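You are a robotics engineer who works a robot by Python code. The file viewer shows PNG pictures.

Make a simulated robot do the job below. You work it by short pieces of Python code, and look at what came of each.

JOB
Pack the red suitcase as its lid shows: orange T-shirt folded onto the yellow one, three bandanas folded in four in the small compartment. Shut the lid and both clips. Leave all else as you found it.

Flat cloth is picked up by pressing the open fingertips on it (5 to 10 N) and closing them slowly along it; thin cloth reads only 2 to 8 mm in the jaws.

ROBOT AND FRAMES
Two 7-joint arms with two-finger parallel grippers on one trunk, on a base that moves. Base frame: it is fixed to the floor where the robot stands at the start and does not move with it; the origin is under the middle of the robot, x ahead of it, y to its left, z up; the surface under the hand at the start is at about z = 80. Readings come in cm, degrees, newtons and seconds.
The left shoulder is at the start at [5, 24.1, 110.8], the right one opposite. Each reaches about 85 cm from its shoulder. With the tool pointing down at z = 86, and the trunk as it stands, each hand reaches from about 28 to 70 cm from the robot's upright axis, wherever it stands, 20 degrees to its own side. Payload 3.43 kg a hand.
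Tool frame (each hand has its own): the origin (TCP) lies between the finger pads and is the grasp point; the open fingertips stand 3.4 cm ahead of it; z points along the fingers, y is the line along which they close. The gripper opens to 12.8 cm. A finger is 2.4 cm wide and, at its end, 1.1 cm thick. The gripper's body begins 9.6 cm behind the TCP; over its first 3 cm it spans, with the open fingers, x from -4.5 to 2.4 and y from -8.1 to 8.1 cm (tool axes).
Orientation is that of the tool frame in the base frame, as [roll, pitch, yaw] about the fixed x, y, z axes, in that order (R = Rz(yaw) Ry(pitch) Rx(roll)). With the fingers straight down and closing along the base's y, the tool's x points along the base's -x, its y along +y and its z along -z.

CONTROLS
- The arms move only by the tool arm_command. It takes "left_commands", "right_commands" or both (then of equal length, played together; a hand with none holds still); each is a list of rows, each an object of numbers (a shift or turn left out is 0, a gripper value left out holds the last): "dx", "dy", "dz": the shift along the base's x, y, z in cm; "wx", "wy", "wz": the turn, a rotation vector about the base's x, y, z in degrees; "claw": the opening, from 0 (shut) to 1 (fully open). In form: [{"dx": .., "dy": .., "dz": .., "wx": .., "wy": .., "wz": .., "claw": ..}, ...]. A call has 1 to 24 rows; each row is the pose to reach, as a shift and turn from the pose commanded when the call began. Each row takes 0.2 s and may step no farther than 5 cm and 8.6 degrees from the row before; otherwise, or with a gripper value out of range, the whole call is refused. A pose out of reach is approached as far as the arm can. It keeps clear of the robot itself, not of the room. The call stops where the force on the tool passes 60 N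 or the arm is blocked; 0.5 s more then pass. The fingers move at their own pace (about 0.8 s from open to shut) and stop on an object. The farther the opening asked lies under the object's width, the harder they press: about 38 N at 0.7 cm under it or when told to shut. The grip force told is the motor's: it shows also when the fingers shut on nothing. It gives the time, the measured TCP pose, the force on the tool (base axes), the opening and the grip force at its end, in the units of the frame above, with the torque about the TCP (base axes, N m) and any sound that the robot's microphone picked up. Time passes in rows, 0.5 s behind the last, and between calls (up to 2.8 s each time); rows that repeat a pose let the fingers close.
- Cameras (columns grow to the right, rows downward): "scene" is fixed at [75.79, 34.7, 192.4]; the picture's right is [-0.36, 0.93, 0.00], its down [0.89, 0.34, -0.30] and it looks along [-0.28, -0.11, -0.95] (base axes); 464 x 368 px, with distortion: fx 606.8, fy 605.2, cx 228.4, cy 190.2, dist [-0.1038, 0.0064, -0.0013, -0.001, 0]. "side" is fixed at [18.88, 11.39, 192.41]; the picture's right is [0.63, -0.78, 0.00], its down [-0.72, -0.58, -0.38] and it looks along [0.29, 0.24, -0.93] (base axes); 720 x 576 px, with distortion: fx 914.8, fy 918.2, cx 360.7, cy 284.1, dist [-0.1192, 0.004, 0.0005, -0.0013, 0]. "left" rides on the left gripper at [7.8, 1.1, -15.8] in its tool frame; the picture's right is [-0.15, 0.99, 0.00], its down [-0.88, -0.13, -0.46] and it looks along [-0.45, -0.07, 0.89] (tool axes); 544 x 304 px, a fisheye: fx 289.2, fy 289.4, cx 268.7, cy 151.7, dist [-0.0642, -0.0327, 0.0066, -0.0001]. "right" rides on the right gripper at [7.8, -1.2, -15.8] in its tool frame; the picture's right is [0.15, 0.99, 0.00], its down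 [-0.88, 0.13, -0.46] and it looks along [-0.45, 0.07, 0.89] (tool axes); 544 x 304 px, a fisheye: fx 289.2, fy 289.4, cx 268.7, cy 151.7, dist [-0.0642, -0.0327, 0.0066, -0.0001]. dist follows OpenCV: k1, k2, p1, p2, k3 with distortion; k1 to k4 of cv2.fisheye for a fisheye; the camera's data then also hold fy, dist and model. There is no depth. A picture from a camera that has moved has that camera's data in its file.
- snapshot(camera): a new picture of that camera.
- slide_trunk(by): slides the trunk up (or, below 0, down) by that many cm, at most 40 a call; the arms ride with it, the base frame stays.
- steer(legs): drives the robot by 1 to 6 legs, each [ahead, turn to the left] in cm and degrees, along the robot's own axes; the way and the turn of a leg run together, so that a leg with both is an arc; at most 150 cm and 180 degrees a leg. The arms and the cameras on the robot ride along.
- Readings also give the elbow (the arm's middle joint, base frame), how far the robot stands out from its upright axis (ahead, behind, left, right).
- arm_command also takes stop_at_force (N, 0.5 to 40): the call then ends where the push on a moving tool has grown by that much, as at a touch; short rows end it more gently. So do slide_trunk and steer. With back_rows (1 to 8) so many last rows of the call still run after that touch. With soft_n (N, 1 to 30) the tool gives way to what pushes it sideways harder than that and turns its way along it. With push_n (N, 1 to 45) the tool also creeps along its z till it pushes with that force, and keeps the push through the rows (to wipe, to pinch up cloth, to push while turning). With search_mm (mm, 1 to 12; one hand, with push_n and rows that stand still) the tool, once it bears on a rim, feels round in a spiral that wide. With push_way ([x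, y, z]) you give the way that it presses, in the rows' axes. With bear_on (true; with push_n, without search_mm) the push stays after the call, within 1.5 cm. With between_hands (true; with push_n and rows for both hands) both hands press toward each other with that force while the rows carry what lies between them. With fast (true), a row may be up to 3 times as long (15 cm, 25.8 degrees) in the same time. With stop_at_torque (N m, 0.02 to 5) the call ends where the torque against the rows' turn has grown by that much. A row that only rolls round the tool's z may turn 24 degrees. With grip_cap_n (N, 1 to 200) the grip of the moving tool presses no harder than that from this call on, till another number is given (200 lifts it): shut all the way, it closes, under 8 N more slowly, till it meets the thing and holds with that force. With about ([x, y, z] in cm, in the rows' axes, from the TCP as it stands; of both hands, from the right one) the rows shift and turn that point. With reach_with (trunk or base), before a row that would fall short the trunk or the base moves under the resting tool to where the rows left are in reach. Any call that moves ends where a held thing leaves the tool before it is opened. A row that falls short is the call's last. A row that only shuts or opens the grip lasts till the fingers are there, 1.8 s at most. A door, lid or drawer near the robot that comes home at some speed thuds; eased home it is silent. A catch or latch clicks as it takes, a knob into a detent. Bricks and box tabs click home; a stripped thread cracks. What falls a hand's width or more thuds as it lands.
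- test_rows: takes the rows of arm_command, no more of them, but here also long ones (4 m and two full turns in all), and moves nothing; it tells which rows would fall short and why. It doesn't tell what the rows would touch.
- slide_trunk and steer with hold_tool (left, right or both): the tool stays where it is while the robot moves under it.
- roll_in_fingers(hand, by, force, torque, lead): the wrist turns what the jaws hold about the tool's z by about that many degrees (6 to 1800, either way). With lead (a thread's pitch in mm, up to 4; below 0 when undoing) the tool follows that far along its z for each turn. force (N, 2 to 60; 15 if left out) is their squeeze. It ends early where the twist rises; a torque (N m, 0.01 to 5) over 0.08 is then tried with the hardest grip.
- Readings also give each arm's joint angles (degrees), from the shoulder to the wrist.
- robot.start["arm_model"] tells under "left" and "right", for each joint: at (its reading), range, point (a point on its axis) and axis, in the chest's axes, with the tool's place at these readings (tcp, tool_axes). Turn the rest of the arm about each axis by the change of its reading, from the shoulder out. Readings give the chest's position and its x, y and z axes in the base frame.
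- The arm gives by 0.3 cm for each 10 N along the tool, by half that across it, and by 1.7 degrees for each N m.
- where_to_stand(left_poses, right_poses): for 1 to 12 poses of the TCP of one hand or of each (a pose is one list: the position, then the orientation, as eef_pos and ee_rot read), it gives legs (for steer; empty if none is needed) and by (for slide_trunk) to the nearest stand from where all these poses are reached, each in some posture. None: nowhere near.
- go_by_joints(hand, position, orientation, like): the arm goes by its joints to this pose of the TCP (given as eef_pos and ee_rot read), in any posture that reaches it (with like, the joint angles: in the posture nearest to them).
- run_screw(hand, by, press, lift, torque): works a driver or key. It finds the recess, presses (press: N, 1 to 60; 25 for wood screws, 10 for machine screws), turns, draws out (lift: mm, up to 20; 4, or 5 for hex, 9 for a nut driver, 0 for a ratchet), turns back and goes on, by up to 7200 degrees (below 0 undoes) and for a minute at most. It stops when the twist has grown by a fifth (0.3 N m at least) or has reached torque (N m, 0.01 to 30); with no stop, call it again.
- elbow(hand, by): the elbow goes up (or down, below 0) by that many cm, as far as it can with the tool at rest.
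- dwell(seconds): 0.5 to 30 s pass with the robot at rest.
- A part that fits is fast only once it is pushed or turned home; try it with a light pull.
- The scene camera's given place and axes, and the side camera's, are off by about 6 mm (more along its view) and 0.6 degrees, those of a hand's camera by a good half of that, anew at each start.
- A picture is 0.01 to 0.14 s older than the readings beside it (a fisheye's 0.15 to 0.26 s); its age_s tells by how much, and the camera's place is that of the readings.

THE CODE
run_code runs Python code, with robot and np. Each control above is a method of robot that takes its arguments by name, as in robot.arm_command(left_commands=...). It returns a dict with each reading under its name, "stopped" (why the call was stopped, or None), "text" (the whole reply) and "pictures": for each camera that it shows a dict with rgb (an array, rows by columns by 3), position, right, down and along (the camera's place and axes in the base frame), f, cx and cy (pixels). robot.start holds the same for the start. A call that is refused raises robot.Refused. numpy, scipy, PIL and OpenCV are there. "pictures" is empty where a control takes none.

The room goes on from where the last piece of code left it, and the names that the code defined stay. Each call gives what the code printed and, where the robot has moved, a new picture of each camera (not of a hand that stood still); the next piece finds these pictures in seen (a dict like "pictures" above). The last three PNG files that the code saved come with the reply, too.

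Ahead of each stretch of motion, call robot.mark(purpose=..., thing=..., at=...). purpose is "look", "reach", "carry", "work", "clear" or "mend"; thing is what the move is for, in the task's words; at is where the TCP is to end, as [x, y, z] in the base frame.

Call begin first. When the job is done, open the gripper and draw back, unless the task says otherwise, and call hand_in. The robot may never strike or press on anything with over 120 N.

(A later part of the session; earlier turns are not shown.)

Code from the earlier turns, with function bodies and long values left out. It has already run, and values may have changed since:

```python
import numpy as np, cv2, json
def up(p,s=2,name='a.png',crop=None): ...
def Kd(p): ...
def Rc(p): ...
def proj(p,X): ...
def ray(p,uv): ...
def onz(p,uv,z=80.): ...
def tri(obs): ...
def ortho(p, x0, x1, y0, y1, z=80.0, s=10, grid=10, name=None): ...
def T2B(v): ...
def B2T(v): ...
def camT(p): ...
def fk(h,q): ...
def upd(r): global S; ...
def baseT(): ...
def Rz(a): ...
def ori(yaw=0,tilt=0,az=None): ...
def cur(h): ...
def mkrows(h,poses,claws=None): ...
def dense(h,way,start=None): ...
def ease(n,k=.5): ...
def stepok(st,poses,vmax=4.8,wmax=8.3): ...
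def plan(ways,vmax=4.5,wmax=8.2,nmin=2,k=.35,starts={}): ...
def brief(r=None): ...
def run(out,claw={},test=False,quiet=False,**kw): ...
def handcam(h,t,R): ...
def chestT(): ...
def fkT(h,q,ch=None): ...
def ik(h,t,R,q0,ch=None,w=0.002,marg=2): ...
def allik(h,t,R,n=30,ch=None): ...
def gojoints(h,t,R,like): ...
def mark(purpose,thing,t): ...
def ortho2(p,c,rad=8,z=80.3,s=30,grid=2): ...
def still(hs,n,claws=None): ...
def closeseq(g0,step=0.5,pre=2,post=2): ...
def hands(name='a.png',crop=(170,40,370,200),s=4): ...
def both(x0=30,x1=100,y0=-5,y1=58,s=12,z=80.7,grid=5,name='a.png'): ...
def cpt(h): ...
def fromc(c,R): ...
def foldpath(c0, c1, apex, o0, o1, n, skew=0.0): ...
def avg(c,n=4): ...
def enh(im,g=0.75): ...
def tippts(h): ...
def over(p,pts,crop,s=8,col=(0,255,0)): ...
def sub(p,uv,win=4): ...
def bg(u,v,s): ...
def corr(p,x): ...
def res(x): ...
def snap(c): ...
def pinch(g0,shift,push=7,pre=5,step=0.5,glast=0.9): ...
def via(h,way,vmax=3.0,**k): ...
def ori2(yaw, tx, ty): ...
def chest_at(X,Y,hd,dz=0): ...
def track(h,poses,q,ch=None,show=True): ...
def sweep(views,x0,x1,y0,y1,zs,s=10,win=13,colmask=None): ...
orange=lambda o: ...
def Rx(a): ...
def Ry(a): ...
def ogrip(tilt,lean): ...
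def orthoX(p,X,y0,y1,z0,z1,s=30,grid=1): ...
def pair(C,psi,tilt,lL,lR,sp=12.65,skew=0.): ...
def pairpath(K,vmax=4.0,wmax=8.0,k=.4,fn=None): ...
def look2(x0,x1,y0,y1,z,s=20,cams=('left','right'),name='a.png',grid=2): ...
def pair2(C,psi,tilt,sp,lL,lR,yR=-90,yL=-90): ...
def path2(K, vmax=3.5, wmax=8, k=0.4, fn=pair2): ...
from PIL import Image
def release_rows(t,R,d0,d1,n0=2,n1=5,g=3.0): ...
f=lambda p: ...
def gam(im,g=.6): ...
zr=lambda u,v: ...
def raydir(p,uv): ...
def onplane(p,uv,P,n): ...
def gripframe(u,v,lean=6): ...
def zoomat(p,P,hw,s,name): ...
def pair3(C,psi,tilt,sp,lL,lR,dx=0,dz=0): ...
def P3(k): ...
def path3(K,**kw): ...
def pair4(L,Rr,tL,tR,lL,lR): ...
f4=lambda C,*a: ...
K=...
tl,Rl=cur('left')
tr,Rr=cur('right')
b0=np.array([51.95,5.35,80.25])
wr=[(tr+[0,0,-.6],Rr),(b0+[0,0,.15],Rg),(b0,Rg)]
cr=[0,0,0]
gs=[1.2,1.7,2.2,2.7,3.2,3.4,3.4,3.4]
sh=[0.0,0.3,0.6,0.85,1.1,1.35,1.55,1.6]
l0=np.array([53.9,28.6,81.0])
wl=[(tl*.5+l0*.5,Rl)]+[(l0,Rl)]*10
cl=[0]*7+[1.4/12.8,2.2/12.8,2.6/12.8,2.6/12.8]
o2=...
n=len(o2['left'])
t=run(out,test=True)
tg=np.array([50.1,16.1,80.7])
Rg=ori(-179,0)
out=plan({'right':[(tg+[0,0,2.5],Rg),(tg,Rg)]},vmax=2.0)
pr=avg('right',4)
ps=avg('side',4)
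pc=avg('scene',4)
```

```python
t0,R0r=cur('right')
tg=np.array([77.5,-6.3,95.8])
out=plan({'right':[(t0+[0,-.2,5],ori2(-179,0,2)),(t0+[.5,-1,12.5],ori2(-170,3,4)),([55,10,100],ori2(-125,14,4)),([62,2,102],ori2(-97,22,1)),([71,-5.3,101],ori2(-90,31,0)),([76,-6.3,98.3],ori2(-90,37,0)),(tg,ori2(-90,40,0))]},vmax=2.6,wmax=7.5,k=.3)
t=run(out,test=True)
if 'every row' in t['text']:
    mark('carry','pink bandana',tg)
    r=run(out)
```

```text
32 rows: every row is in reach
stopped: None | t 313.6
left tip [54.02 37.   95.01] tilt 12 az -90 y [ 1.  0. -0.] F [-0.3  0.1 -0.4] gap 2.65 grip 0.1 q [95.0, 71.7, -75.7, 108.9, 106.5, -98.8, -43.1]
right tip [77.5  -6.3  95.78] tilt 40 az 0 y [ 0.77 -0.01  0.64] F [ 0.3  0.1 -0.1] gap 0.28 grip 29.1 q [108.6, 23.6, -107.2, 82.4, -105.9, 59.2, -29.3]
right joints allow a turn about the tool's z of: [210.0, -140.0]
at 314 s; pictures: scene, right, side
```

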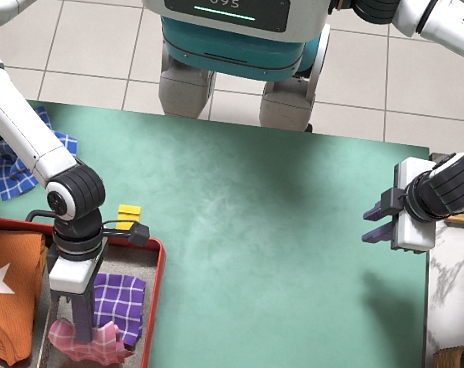

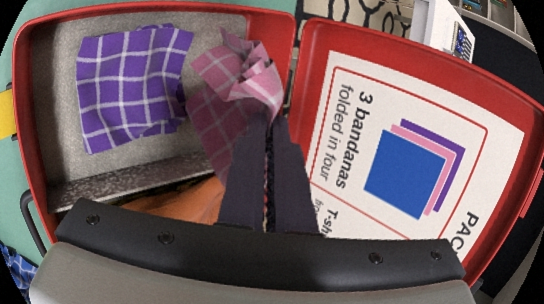

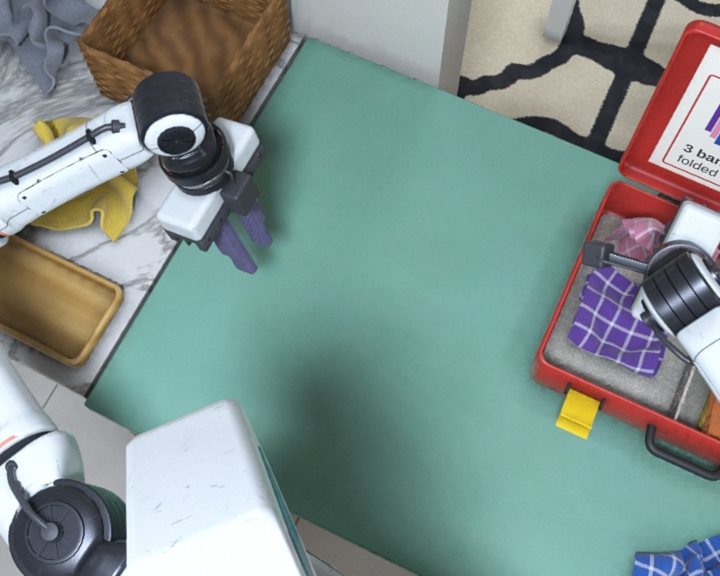

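```python
pr=avg('right',3); ps=avg('side',3); pc=avg('scene',3)
Image.fromarray(gam(cv2.resize(np.rot90(pr['rgb'][0:220,130:390],2),None,fx=4.5,fy=4.5,interpolation=cv2.INTER_CUBIC),.9)).save('a.png')
up(ps,6,'b.png',(570,170,720,330)); up(pc,8,'c.png',(40,270,170,368))
```

```text
at 314 s; pictures: a.png, b.png, c.png
```

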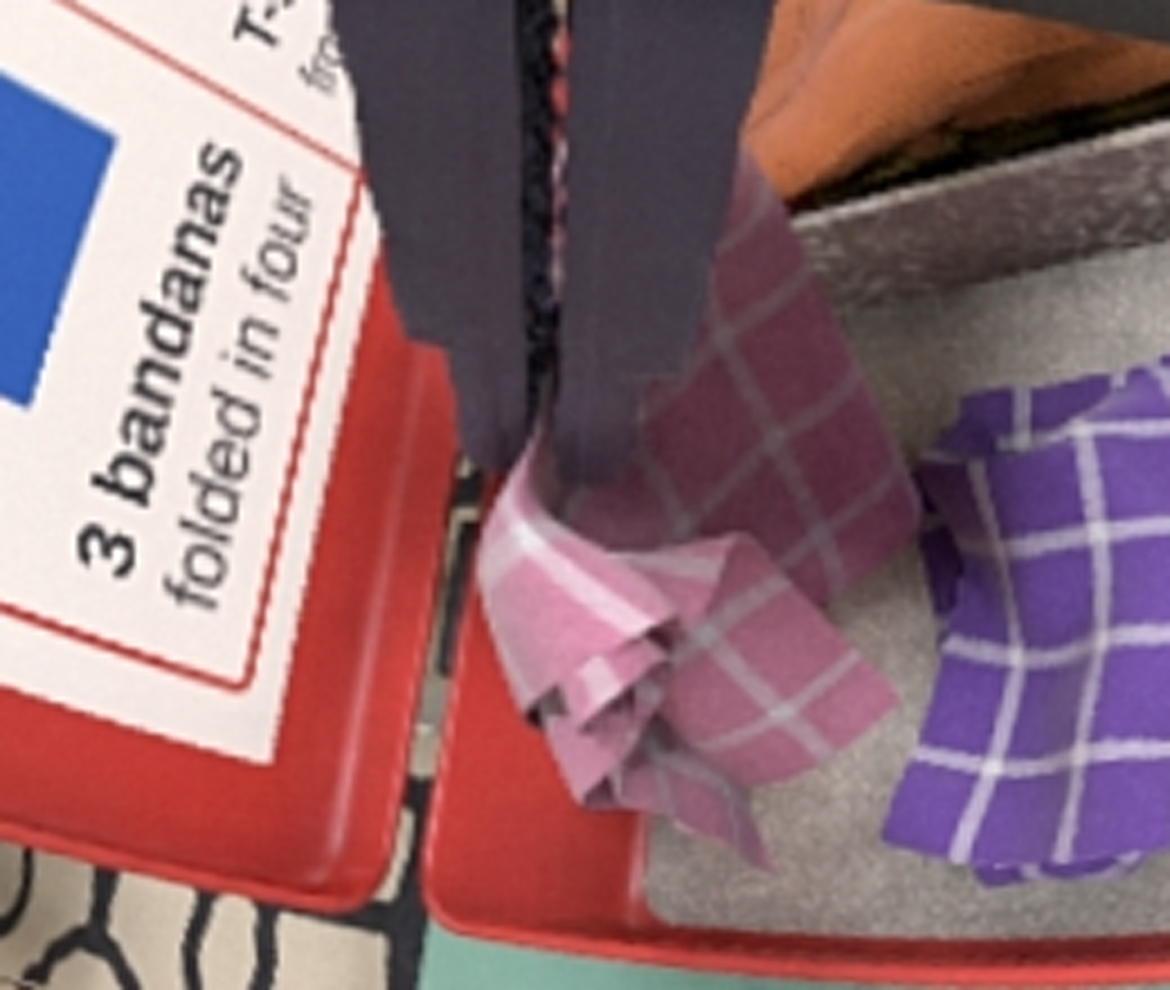

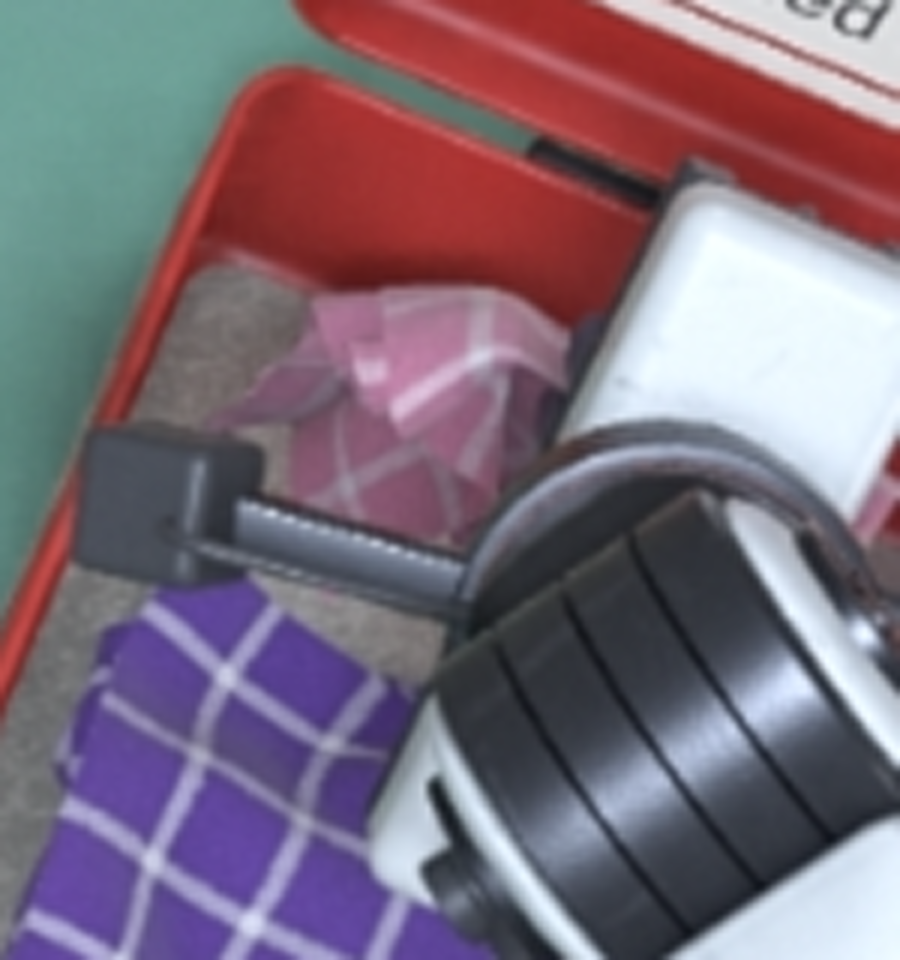

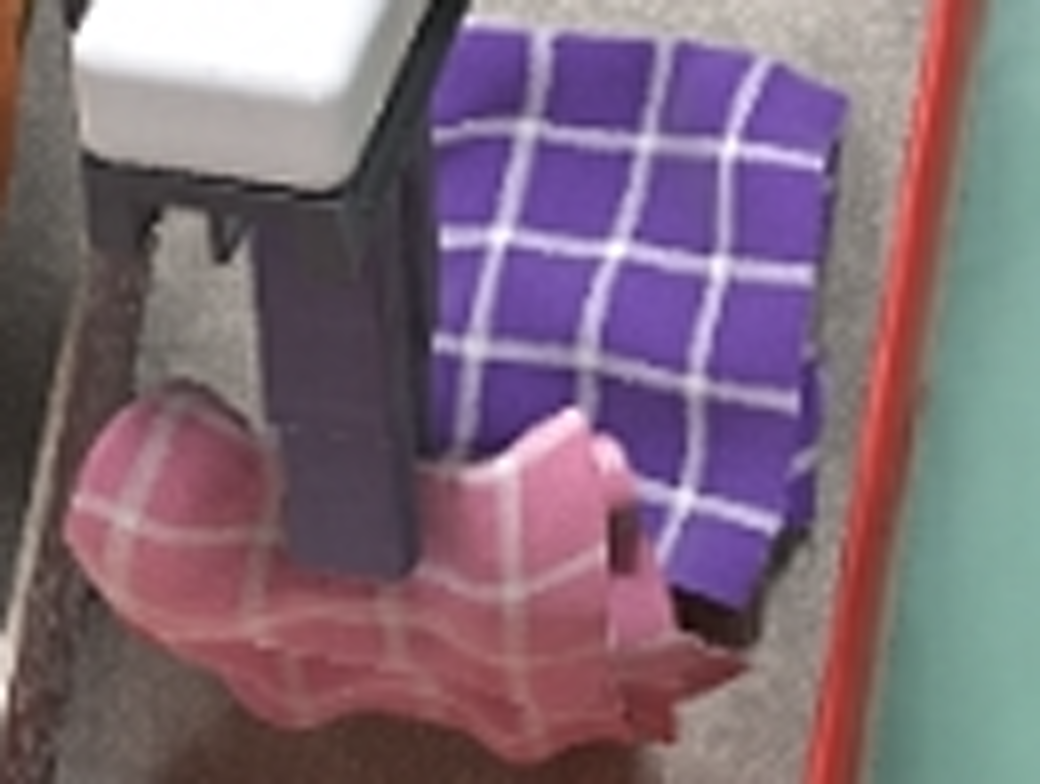

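```python
zr=lambda u,v:(389-((u+.5)/4.5-.5),219-((v+.5)/4.5-.5)); zc=lambda u,v:(40+(u+.5)/8-.5,270+(v+.5)/8-.5); zs=lambda u,v:(570+(u+.5)/6-.5,170+(v+.5)/6-.5)
print('inner lead corner',tri([(pr,zr(772,870)),(ps,zs(205,425)),(pc,zc(752,660))]))
for a_ in [(350,497),(385,465),(443,535)]:
  for b_ in [(778,715),(705,635)]:
    print(a_,b_,tri([(pr,zr(*b_)),(ps,zs(*a_))]))
print('outer lead corner',[onz(pr,zr(900,700),z).round(1) for z in (83,85,87)])
print('tube bottom',[onz(pr,zr(920,520),z).round(1) for z in (82,83,85,87)])
print('trail tube',[onz(pc,zc(300,722),z).round(1) for z in (83,85,87)],'trail open',[onz(pc,zc(680,742),z).round(1) for z in (83,85,87)])
print('top',tri([(pr,zr(672,618)),(ps,zs(398,425)),(pc,zc(575,410))]),[onz(pc,zc(68,520),z).round(1) for z in (95,97)])
```

```text
inner lead corner (array([78.51929993,  0.17002478, 85.66595015]), [0.12, 0.08, 0.06])
(350, 497) (778, 715) (array([76.82396565, -2.83343883, 88.75759843]), [0.26, 0.26])
(350, 497) (705, 635) (array([71.47473512, -1.67644319, 99.0477428 ]), [0.49, 0.49])
(385, 465) (778, 715) (array([80.76702594, -3.99280061, 82.74596297]), [0.09, 0.09])
(385, 465) (705, 635) (array([74.00704036, -2.53792988, 95.69004853]), [0.24, 0.24])
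(443, 535) (778, 715) (array([86.83633932, -6.74834357, 71.09425385]), [0.72, 0.72])
(443, 535) (705, 635) (array([75.77127514, -4.02794482, 92.02839859]), [1.04, 1.04])
outer lead corner [array([77.3, -4.2, 83. ]), array([76.3, -3.8, 85. ]), array([75.4, -3.3, 87. ])]
tube bottom [array([77.5, -9. , 82. ]), array([77.1, -8.6, 83. ]), array([76.1, -7.8, 85. ]), array([75.2, -7. , 87. ])]
trail tube [array([81.1, -9.9, 83. ]), array([81.1, -9.4, 85. ]), array([81.1, -8.9, 87. ])] trail open [array([80.4, -1.5, 83. ]), array([80.4, -1.1, 85. ]), array([80.4, -0.8, 87. ])]
top (array([74.51163804, -2.52523542, 96.07725196]), [0.06, 0.06, 0.1]) [array([ 78. , -12.3,  95. ]), array([ 78. , -11.7,  97. ])]
at 314 s; pictures: none, as the robot has not moved
```

```python
tg=np.array([76.8,-6.0,96.3])
out=plan({'right':[(tg,ori2(-90,13,0))]},vmax=2.6,wmax=7,k=.45)
t=run(out,test=True)
if 'every row' in t['text']:
    mark('carry','pink bandana',tg)
    r=run(out)
    pr=avg('right',3); ps=avg('side',3); pc=avg('scene',3)
    Image.fromarray(gam(cv2.resize(np.rot90(pr['rgb'][0:220,130:390],2),None,fx=4.5,fy=4.5,interpolation=cv2.INTER_CUBIC),.9)).save('a.png')
    up(ps,6,'b.png',(570,170,720,330)); up(pc,8,'c.png',(40,270,170,368))
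```

```text
5 rows: every row is in reach
stopped: None | t 315.8
left tip [54.02 36.99 95.02] tilt 12 az -90 y [ 1. -0. -0.] F [-0.2 -0.3 -0.2] gap 2.65 grip 0.1 q [95.0, 71.7, -75.7, 109.0, 106.5, -98.8, -43.0]
right tip [76.83 -5.99 96.31] tilt 13 az -2 y [0.97 0.   0.22] F [-0.2 -0.6 -2.1] gap 0.28 grip 29.0 q [104.4, 0.7, -100.0, 30.3, -79.7, 85.7, -67.3]
right joints allow a turn about the tool's z of: [240.0, -100.0]
at 316 s; pictures: scene, right, side, a.png, b.png, c.png
```

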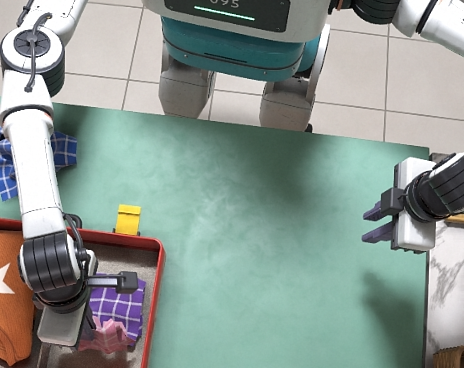

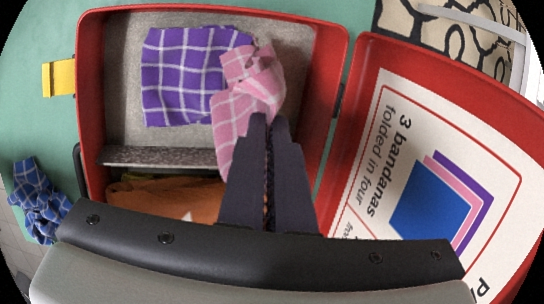

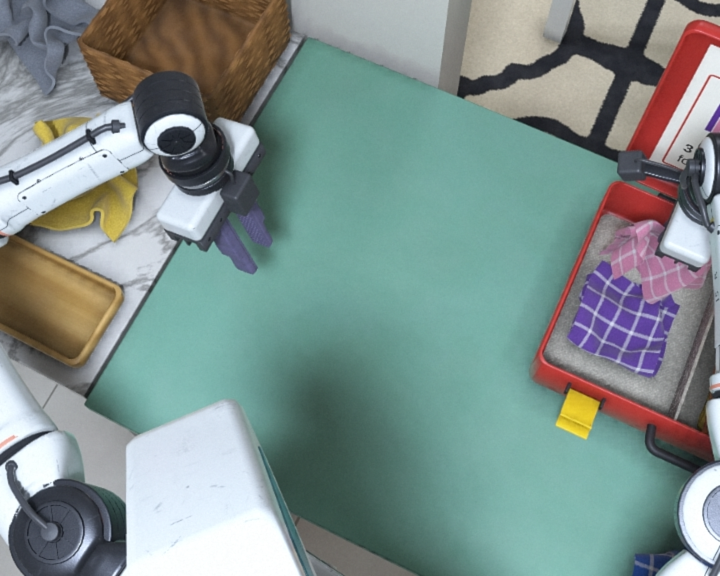

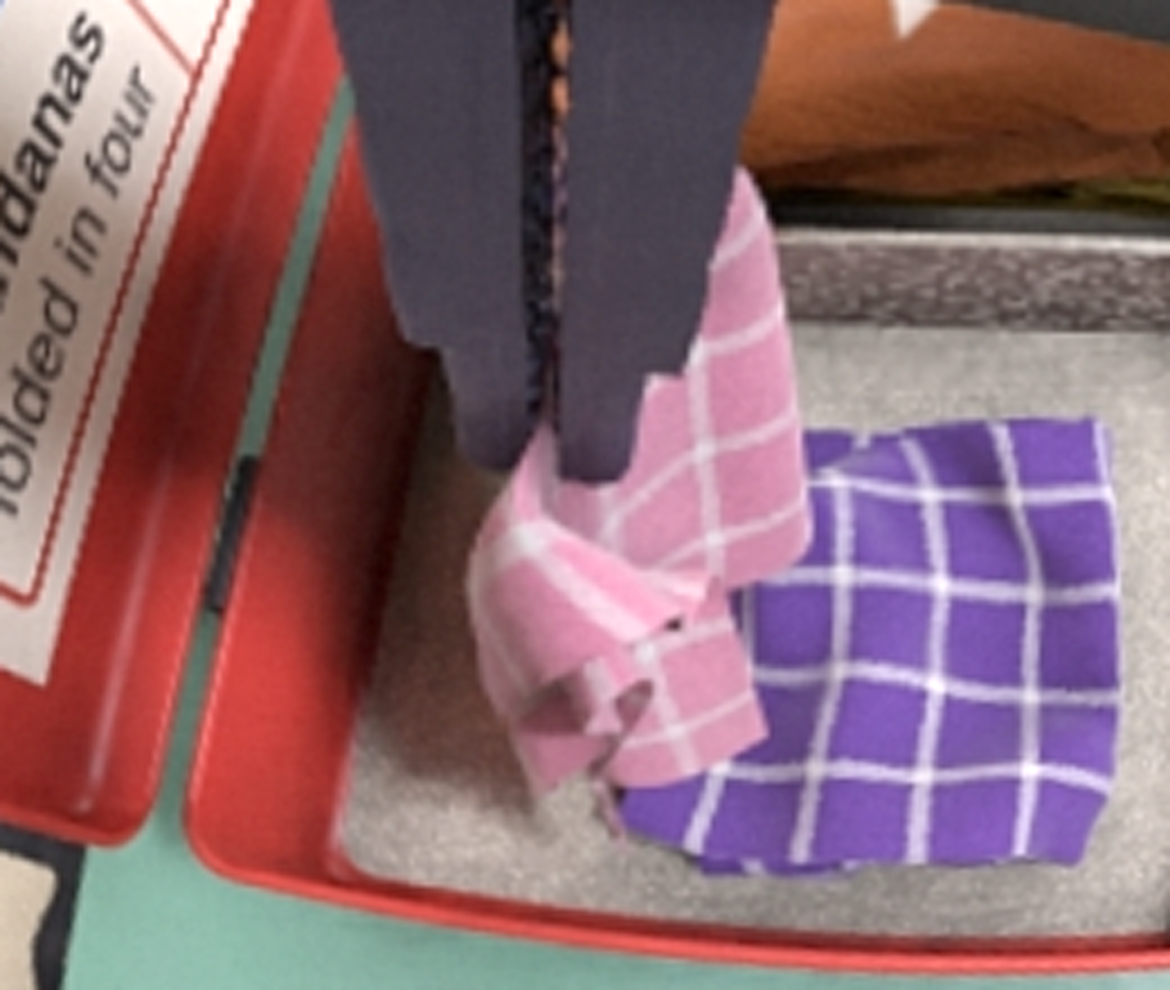

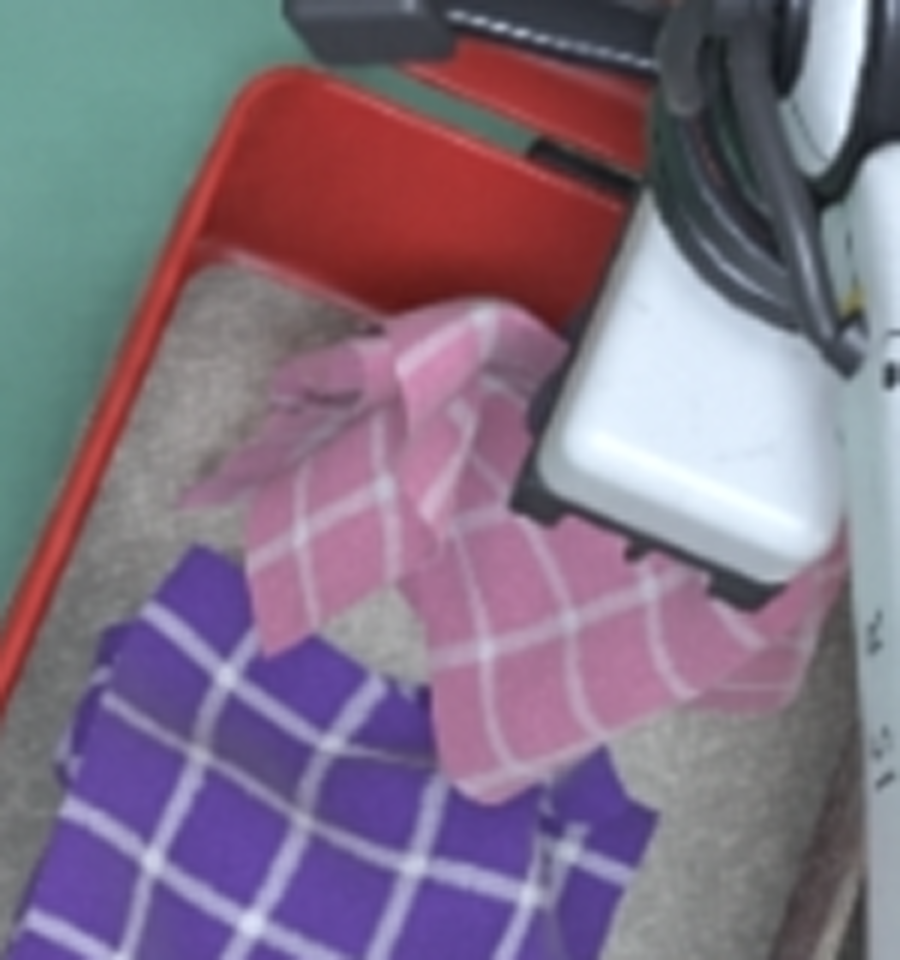

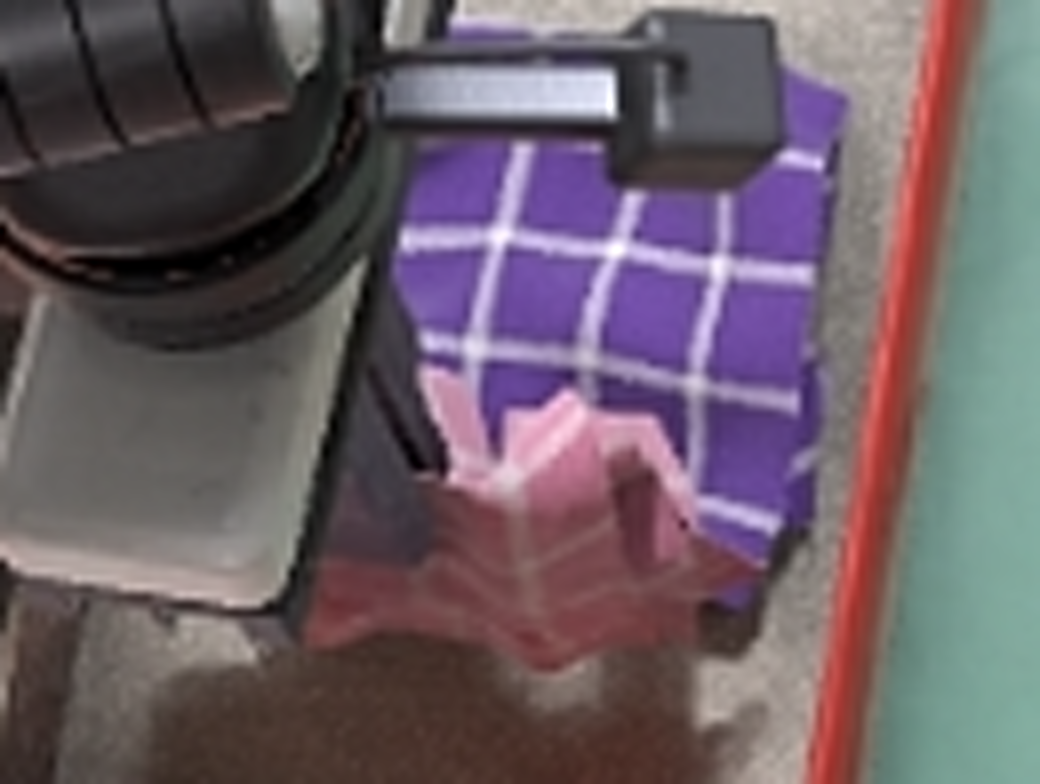

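```python
tg=np.array([64.3,-6.3,95.8])
out=plan({'right':[([70,-6.2,96.8],ori2(-90,3,0)),(tg,ori2(-90,-10,0))]},vmax=1.8,wmax=6,k=.45)
t=run(out,test=True)
if 'every row' in t['text']:
    mark('carry','pink bandana',tg)
    r=run(out)
    pr=avg('right',3); ps=avg('side',3); pc=avg('scene',3)
    Image.fromarray(gam(cv2.resize(np.rot90(pr['rgb'][0:220,130:390],2),None,fx=4.5,fy=4.5,interpolation=cv2.INTER_CUBIC),.9)).save('a.png')
    up(ps,6,'b.png',(550,250,720,420)); up(pc,8,'c.png',(30,220,170,350))
```

```text
8 rows: every row is in reach
stopped: None | t 318.3
left tip [54.02 37.02 95.01] tilt 12 az -90 y [ 1.  0. -0.] F [-0.6 -1.1 -0.1] gap 2.65 grip 0.1 q [95.0, 71.7, -75.7, 109.0, 106.5, -98.8, -43.0]
right tip [64.29 -6.33 95.81] tilt 10 az 179 y [ 0.98 -0.   -0.18] F [ 0.8 -2.1  0. ] gap 0.28 grip 29.0 q [104.8, 7.6, -97.7, 43.5, -70.5, 105.4, -59.4]
right joints allow a turn about the tool's z of: [240.0, -110.0]
at 319 s; pictures: scene, right, side, a.png, b.png, c.png
```

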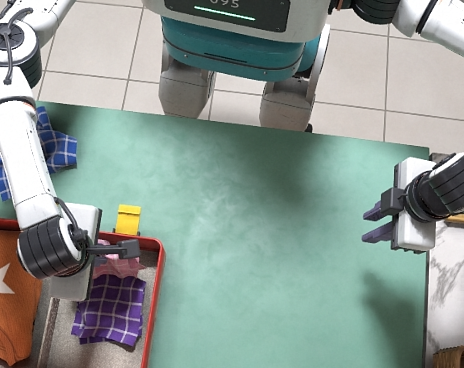

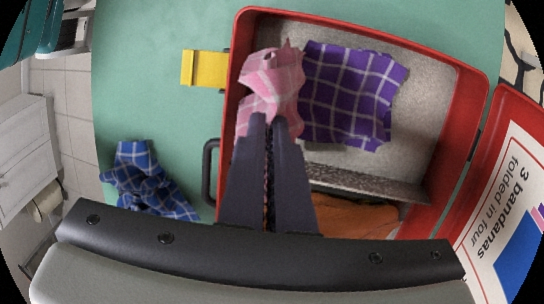

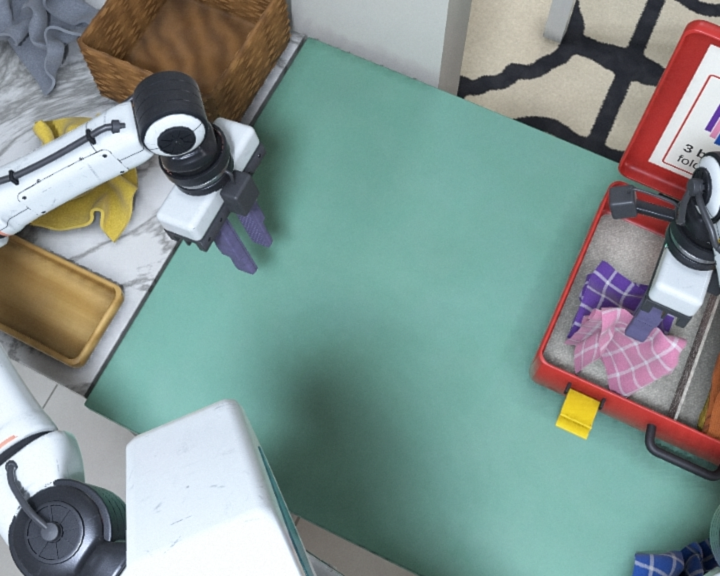

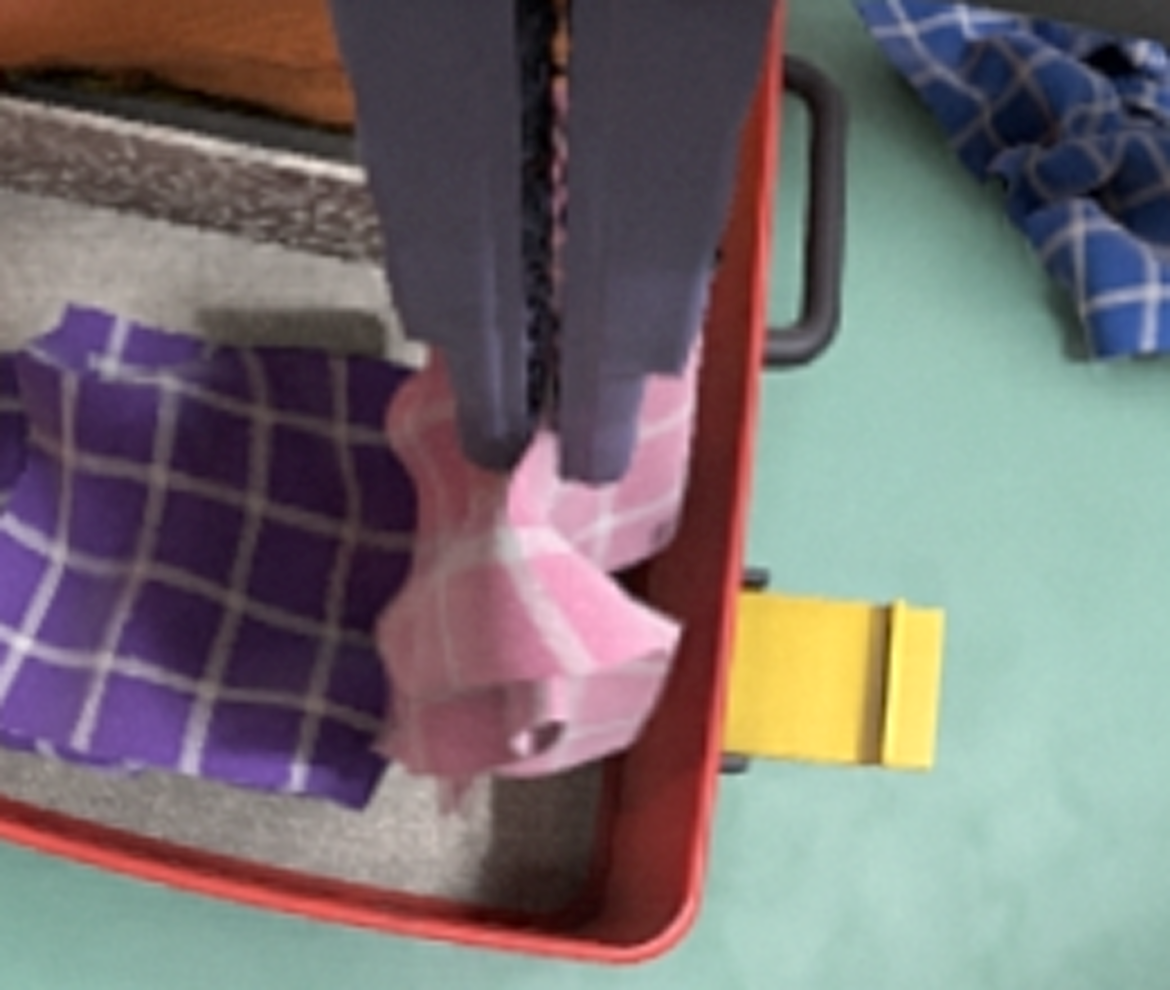

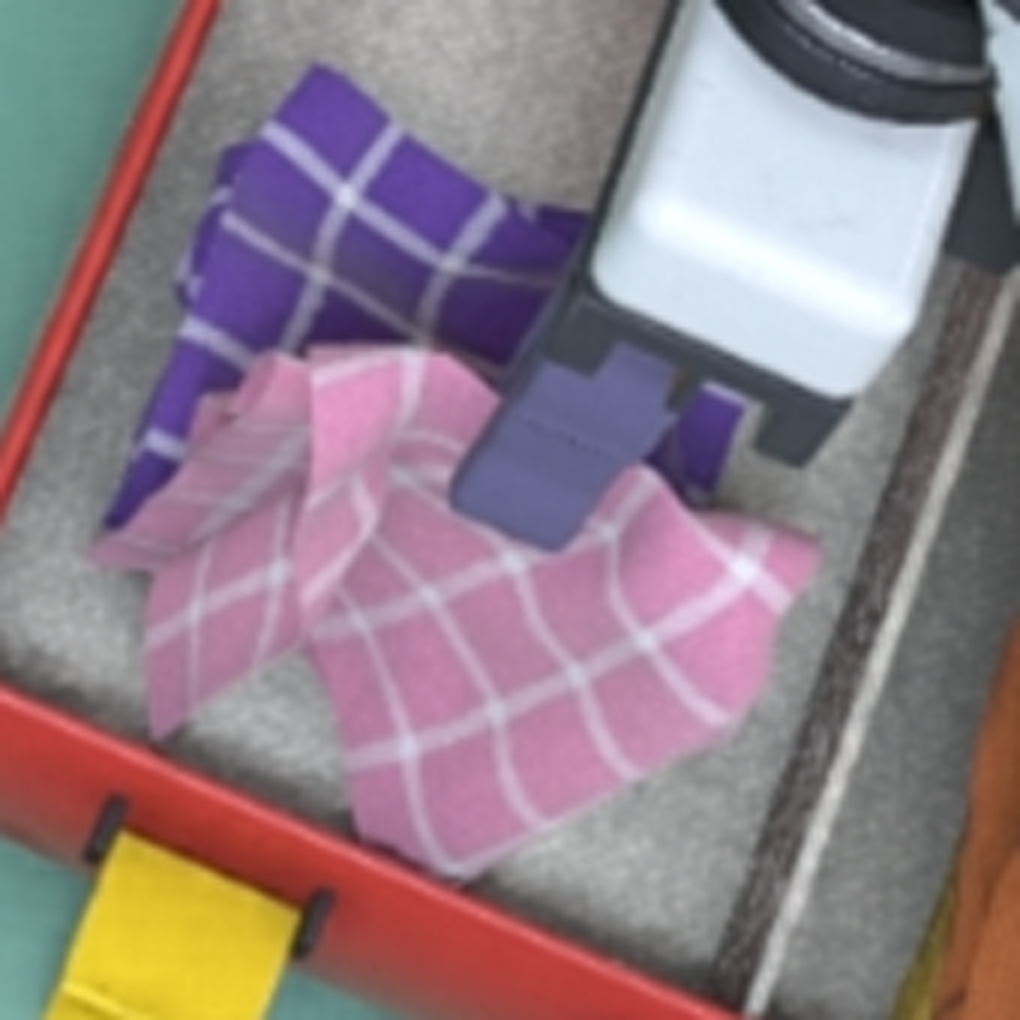

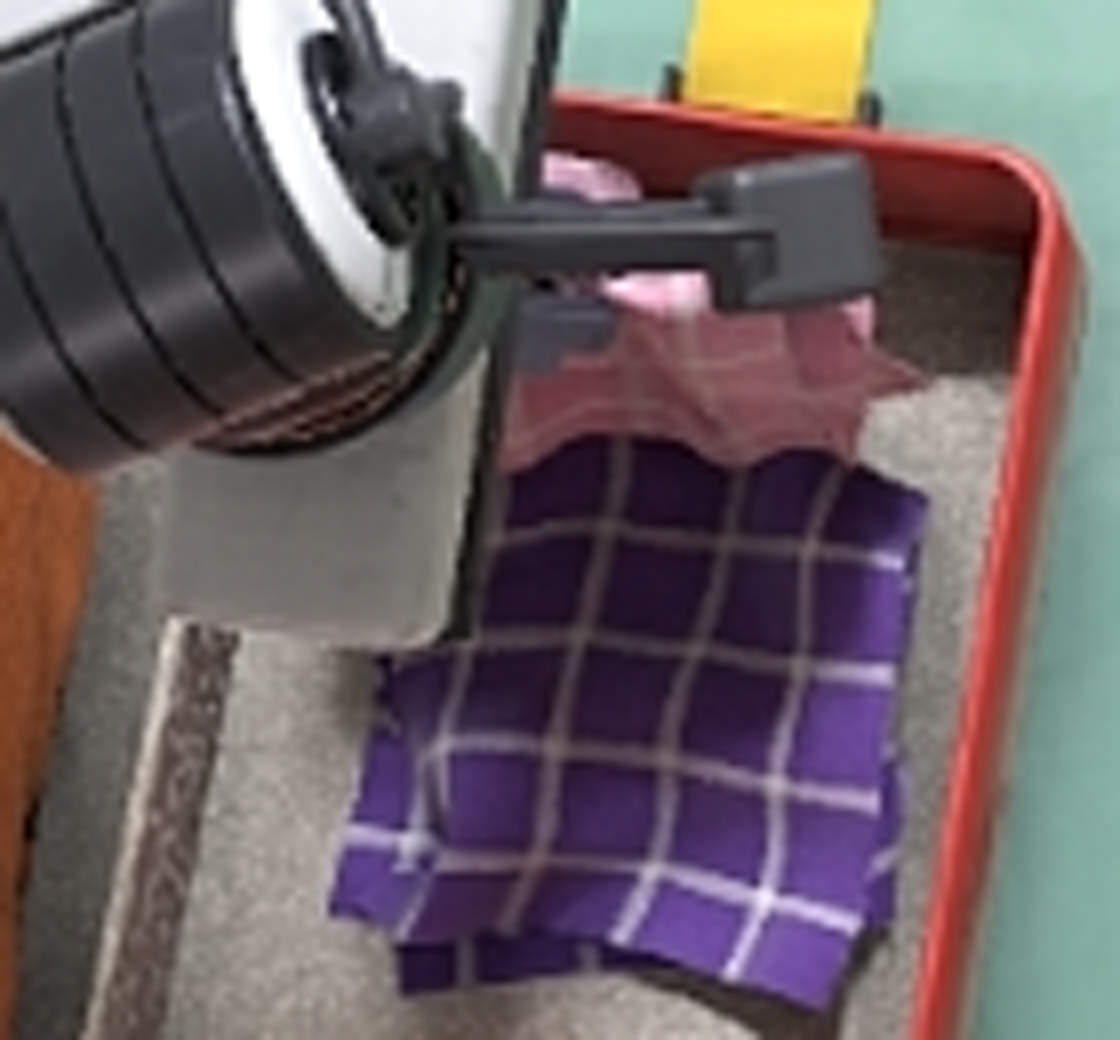

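```python
tg=np.array([76.0,-6.3,84.7])
out=plan({'right':[([65.8,-6.3,93.2],ori2(-90,-9,0)),([69.6,-6.3,90.2],ori2(-90,-3,0)),([73.2,-6.3,87.2],ori2(-90,4,0)),(tg,ori2(-90,9,0))]},vmax=1.3,wmax=6)
t=run(out,test=True)
if 'every row' in t['text']:
    mark('carry','pink bandana',tg)
    r=run(out)
    pr=avg('right',3); ps=avg('side',3); pc=avg('scene',3)
    Image.fromarray(gam(cv2.resize(np.rot90(pr['rgb'][0:220,100:360],2),None,fx=4.5,fy=4.5,interpolation=cv2.INTER_CUBIC),.9)).save('a.png')
    up(ps,6,'b.png',(550,230,720,400)); up(pc,8,'c.png',(30,240,170,368))
```

```text
14 rows: every row is in reach
stopped: None | t 322.4
left tip [54.02 37.01 95.01] tilt 12 az -90 y [ 1.  0. -0.] F [-0.7 -0.4 -0.5] gap 2.65 grip 0.1 q [94.9, 71.7, -75.7, 109.0, 106.5, -98.8, -43.1]
right tip [75.97 -6.32 84.7 ] tilt 9 az 2 y [ 0.99 -0.    0.16] F [-0.3 -1.  -0.9] gap 0.28 grip 29.3 q [93.9, 2.5, -101.4, 33.1, -81.8, 78.8, -65.8]
right joints allow a turn about the tool's z of: [240.0, -100.0]
at 322 s; pictures: scene, right, side, a.png, b.png, c.png
```

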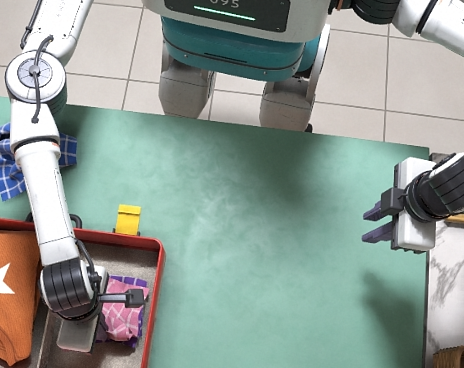

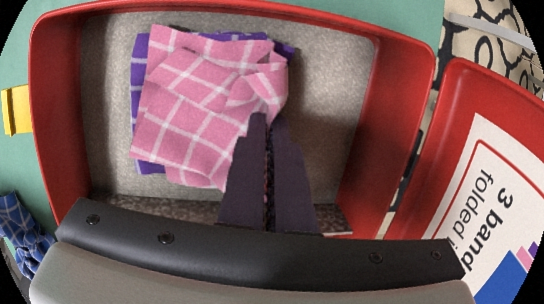

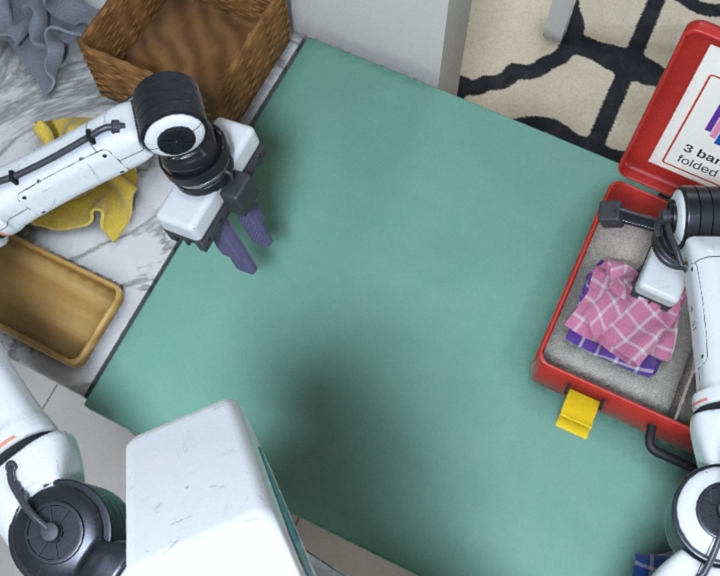

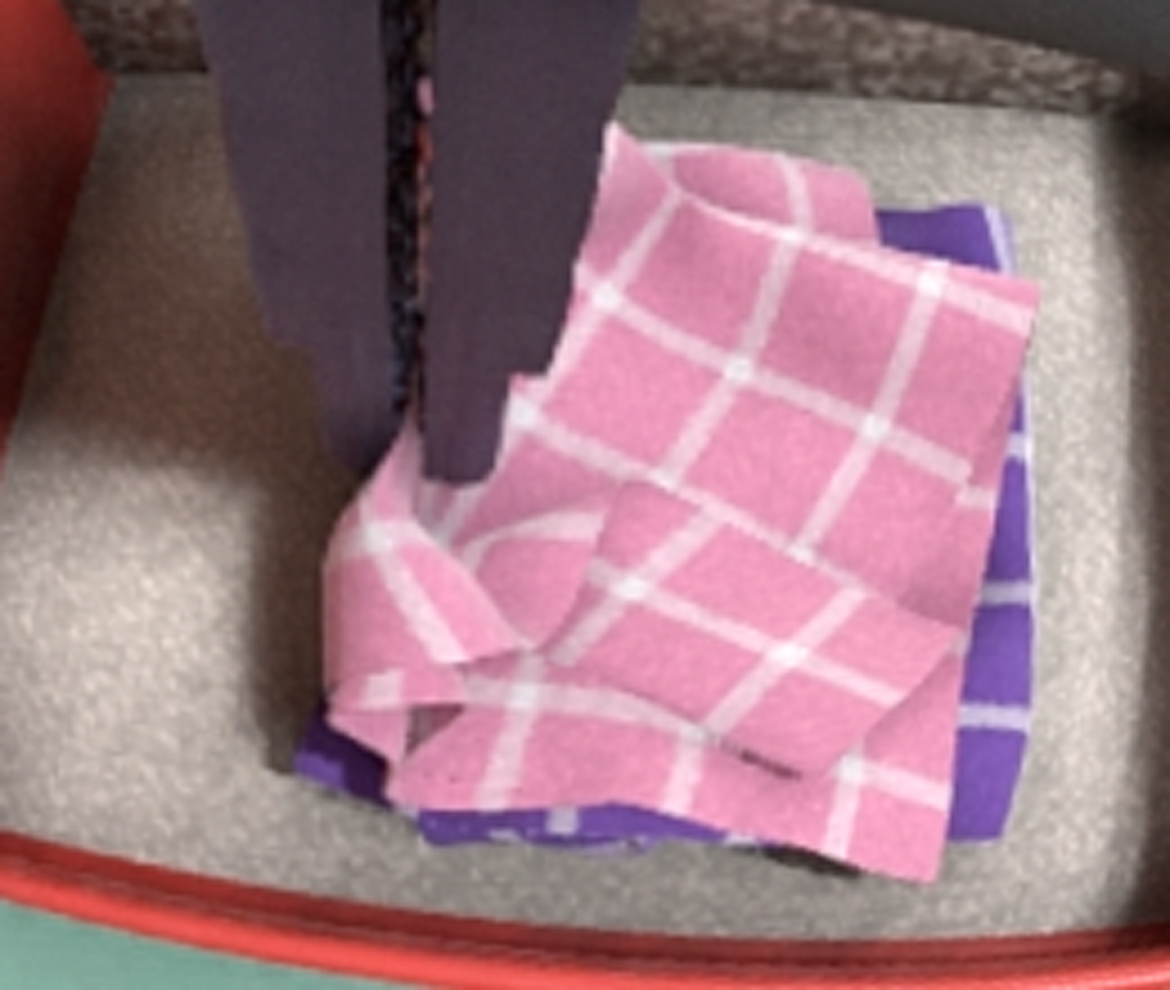

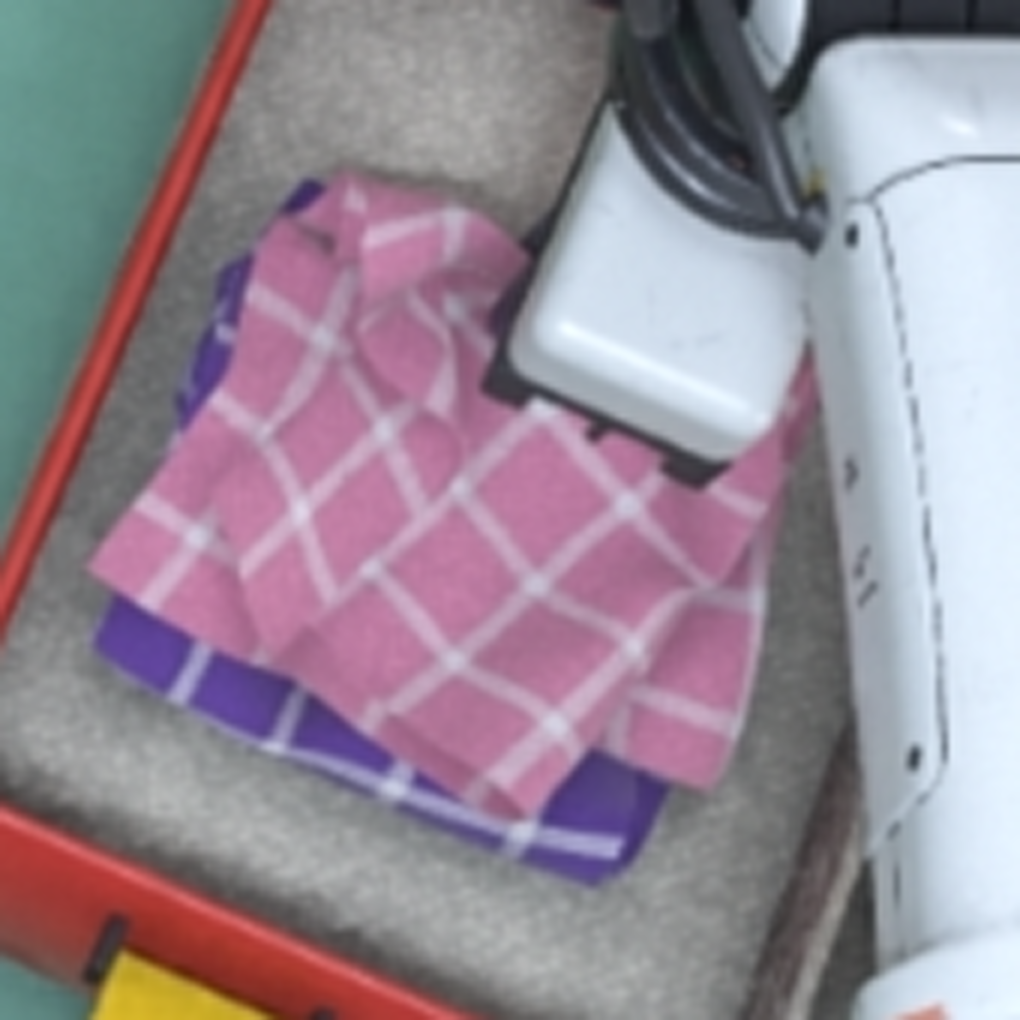

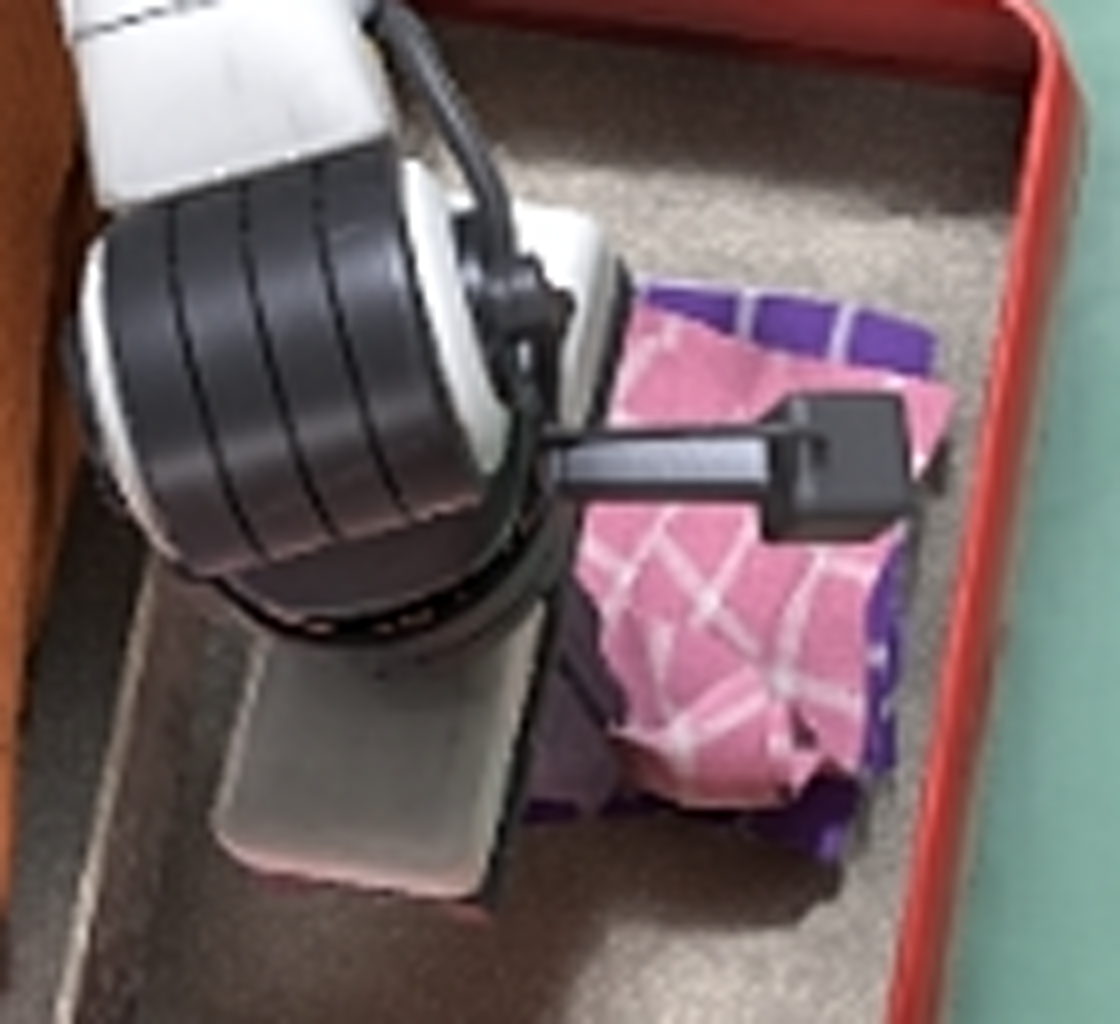

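```python
t0,R0r=cur('right')
b0=t0+[0,0,-.4]
way=[(b0,R0r)]*3; cl=[1.4/12.8,2.4/12.8,2.4/12.8]
tg=np.array([75.5,-5.5,91])
o2=plan({'right':[(b0+[1.0,0,1.0],ori2(-90,11,0)),(b0+[1.8,0,2.5],ori2(-90,13,0)),(tg,ori2(-90,14,0))]},starts={'right':way[-1]},vmax=1.5)
out={'right':way+o2['right']}; cl+=[2.4/12.8]*len(o2['right'])
t=run(out,test=True)
if 'every row' in t['text']:
    mark('clear','pink bandana',tg)
    r=run(out,claw={'right':cl})
    pr=avg('right',4); ps=avg('side',4); pc=avg('scene',4)
    Image.fromarray(gam(cv2.resize(np.rot90(pr['rgb'][0:200,130:330],2),None,fx=5.5,fy=5.5,interpolation=cv2.INTER_CUBIC),1.1)).save('a.png')
    up(ps,6,'b.png',(550,230,720,400)); up(pc,8,'c.png',(30,240,170,368))
```

```text
9 rows: every row is in reach
stopped: None | t 325.0
left tip [54.02 37.01 95.01] tilt 12 az -90 y [ 1.  0. -0.] F [-0.9 -0.2  0.2] gap 2.65 grip 0.1 q [94.8, 71.8, -75.8, 109.0, 106.5, -98.7, -43.1]
right tip [75.56 -5.49 91.  ] tilt 14 az -0 y [0.97 0.   0.24] F [ 2.1 -1.4  0. ] gap 2.36 grip 0.1 q [102.1, 8.1, -103.3, 47.8, -81.1, 77.8, -57.5]
right joints allow a turn about the tool's z of: [230.0, -110.0]
at 325 s; pictures: scene, right, side, a.png, b.png, c.png
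```

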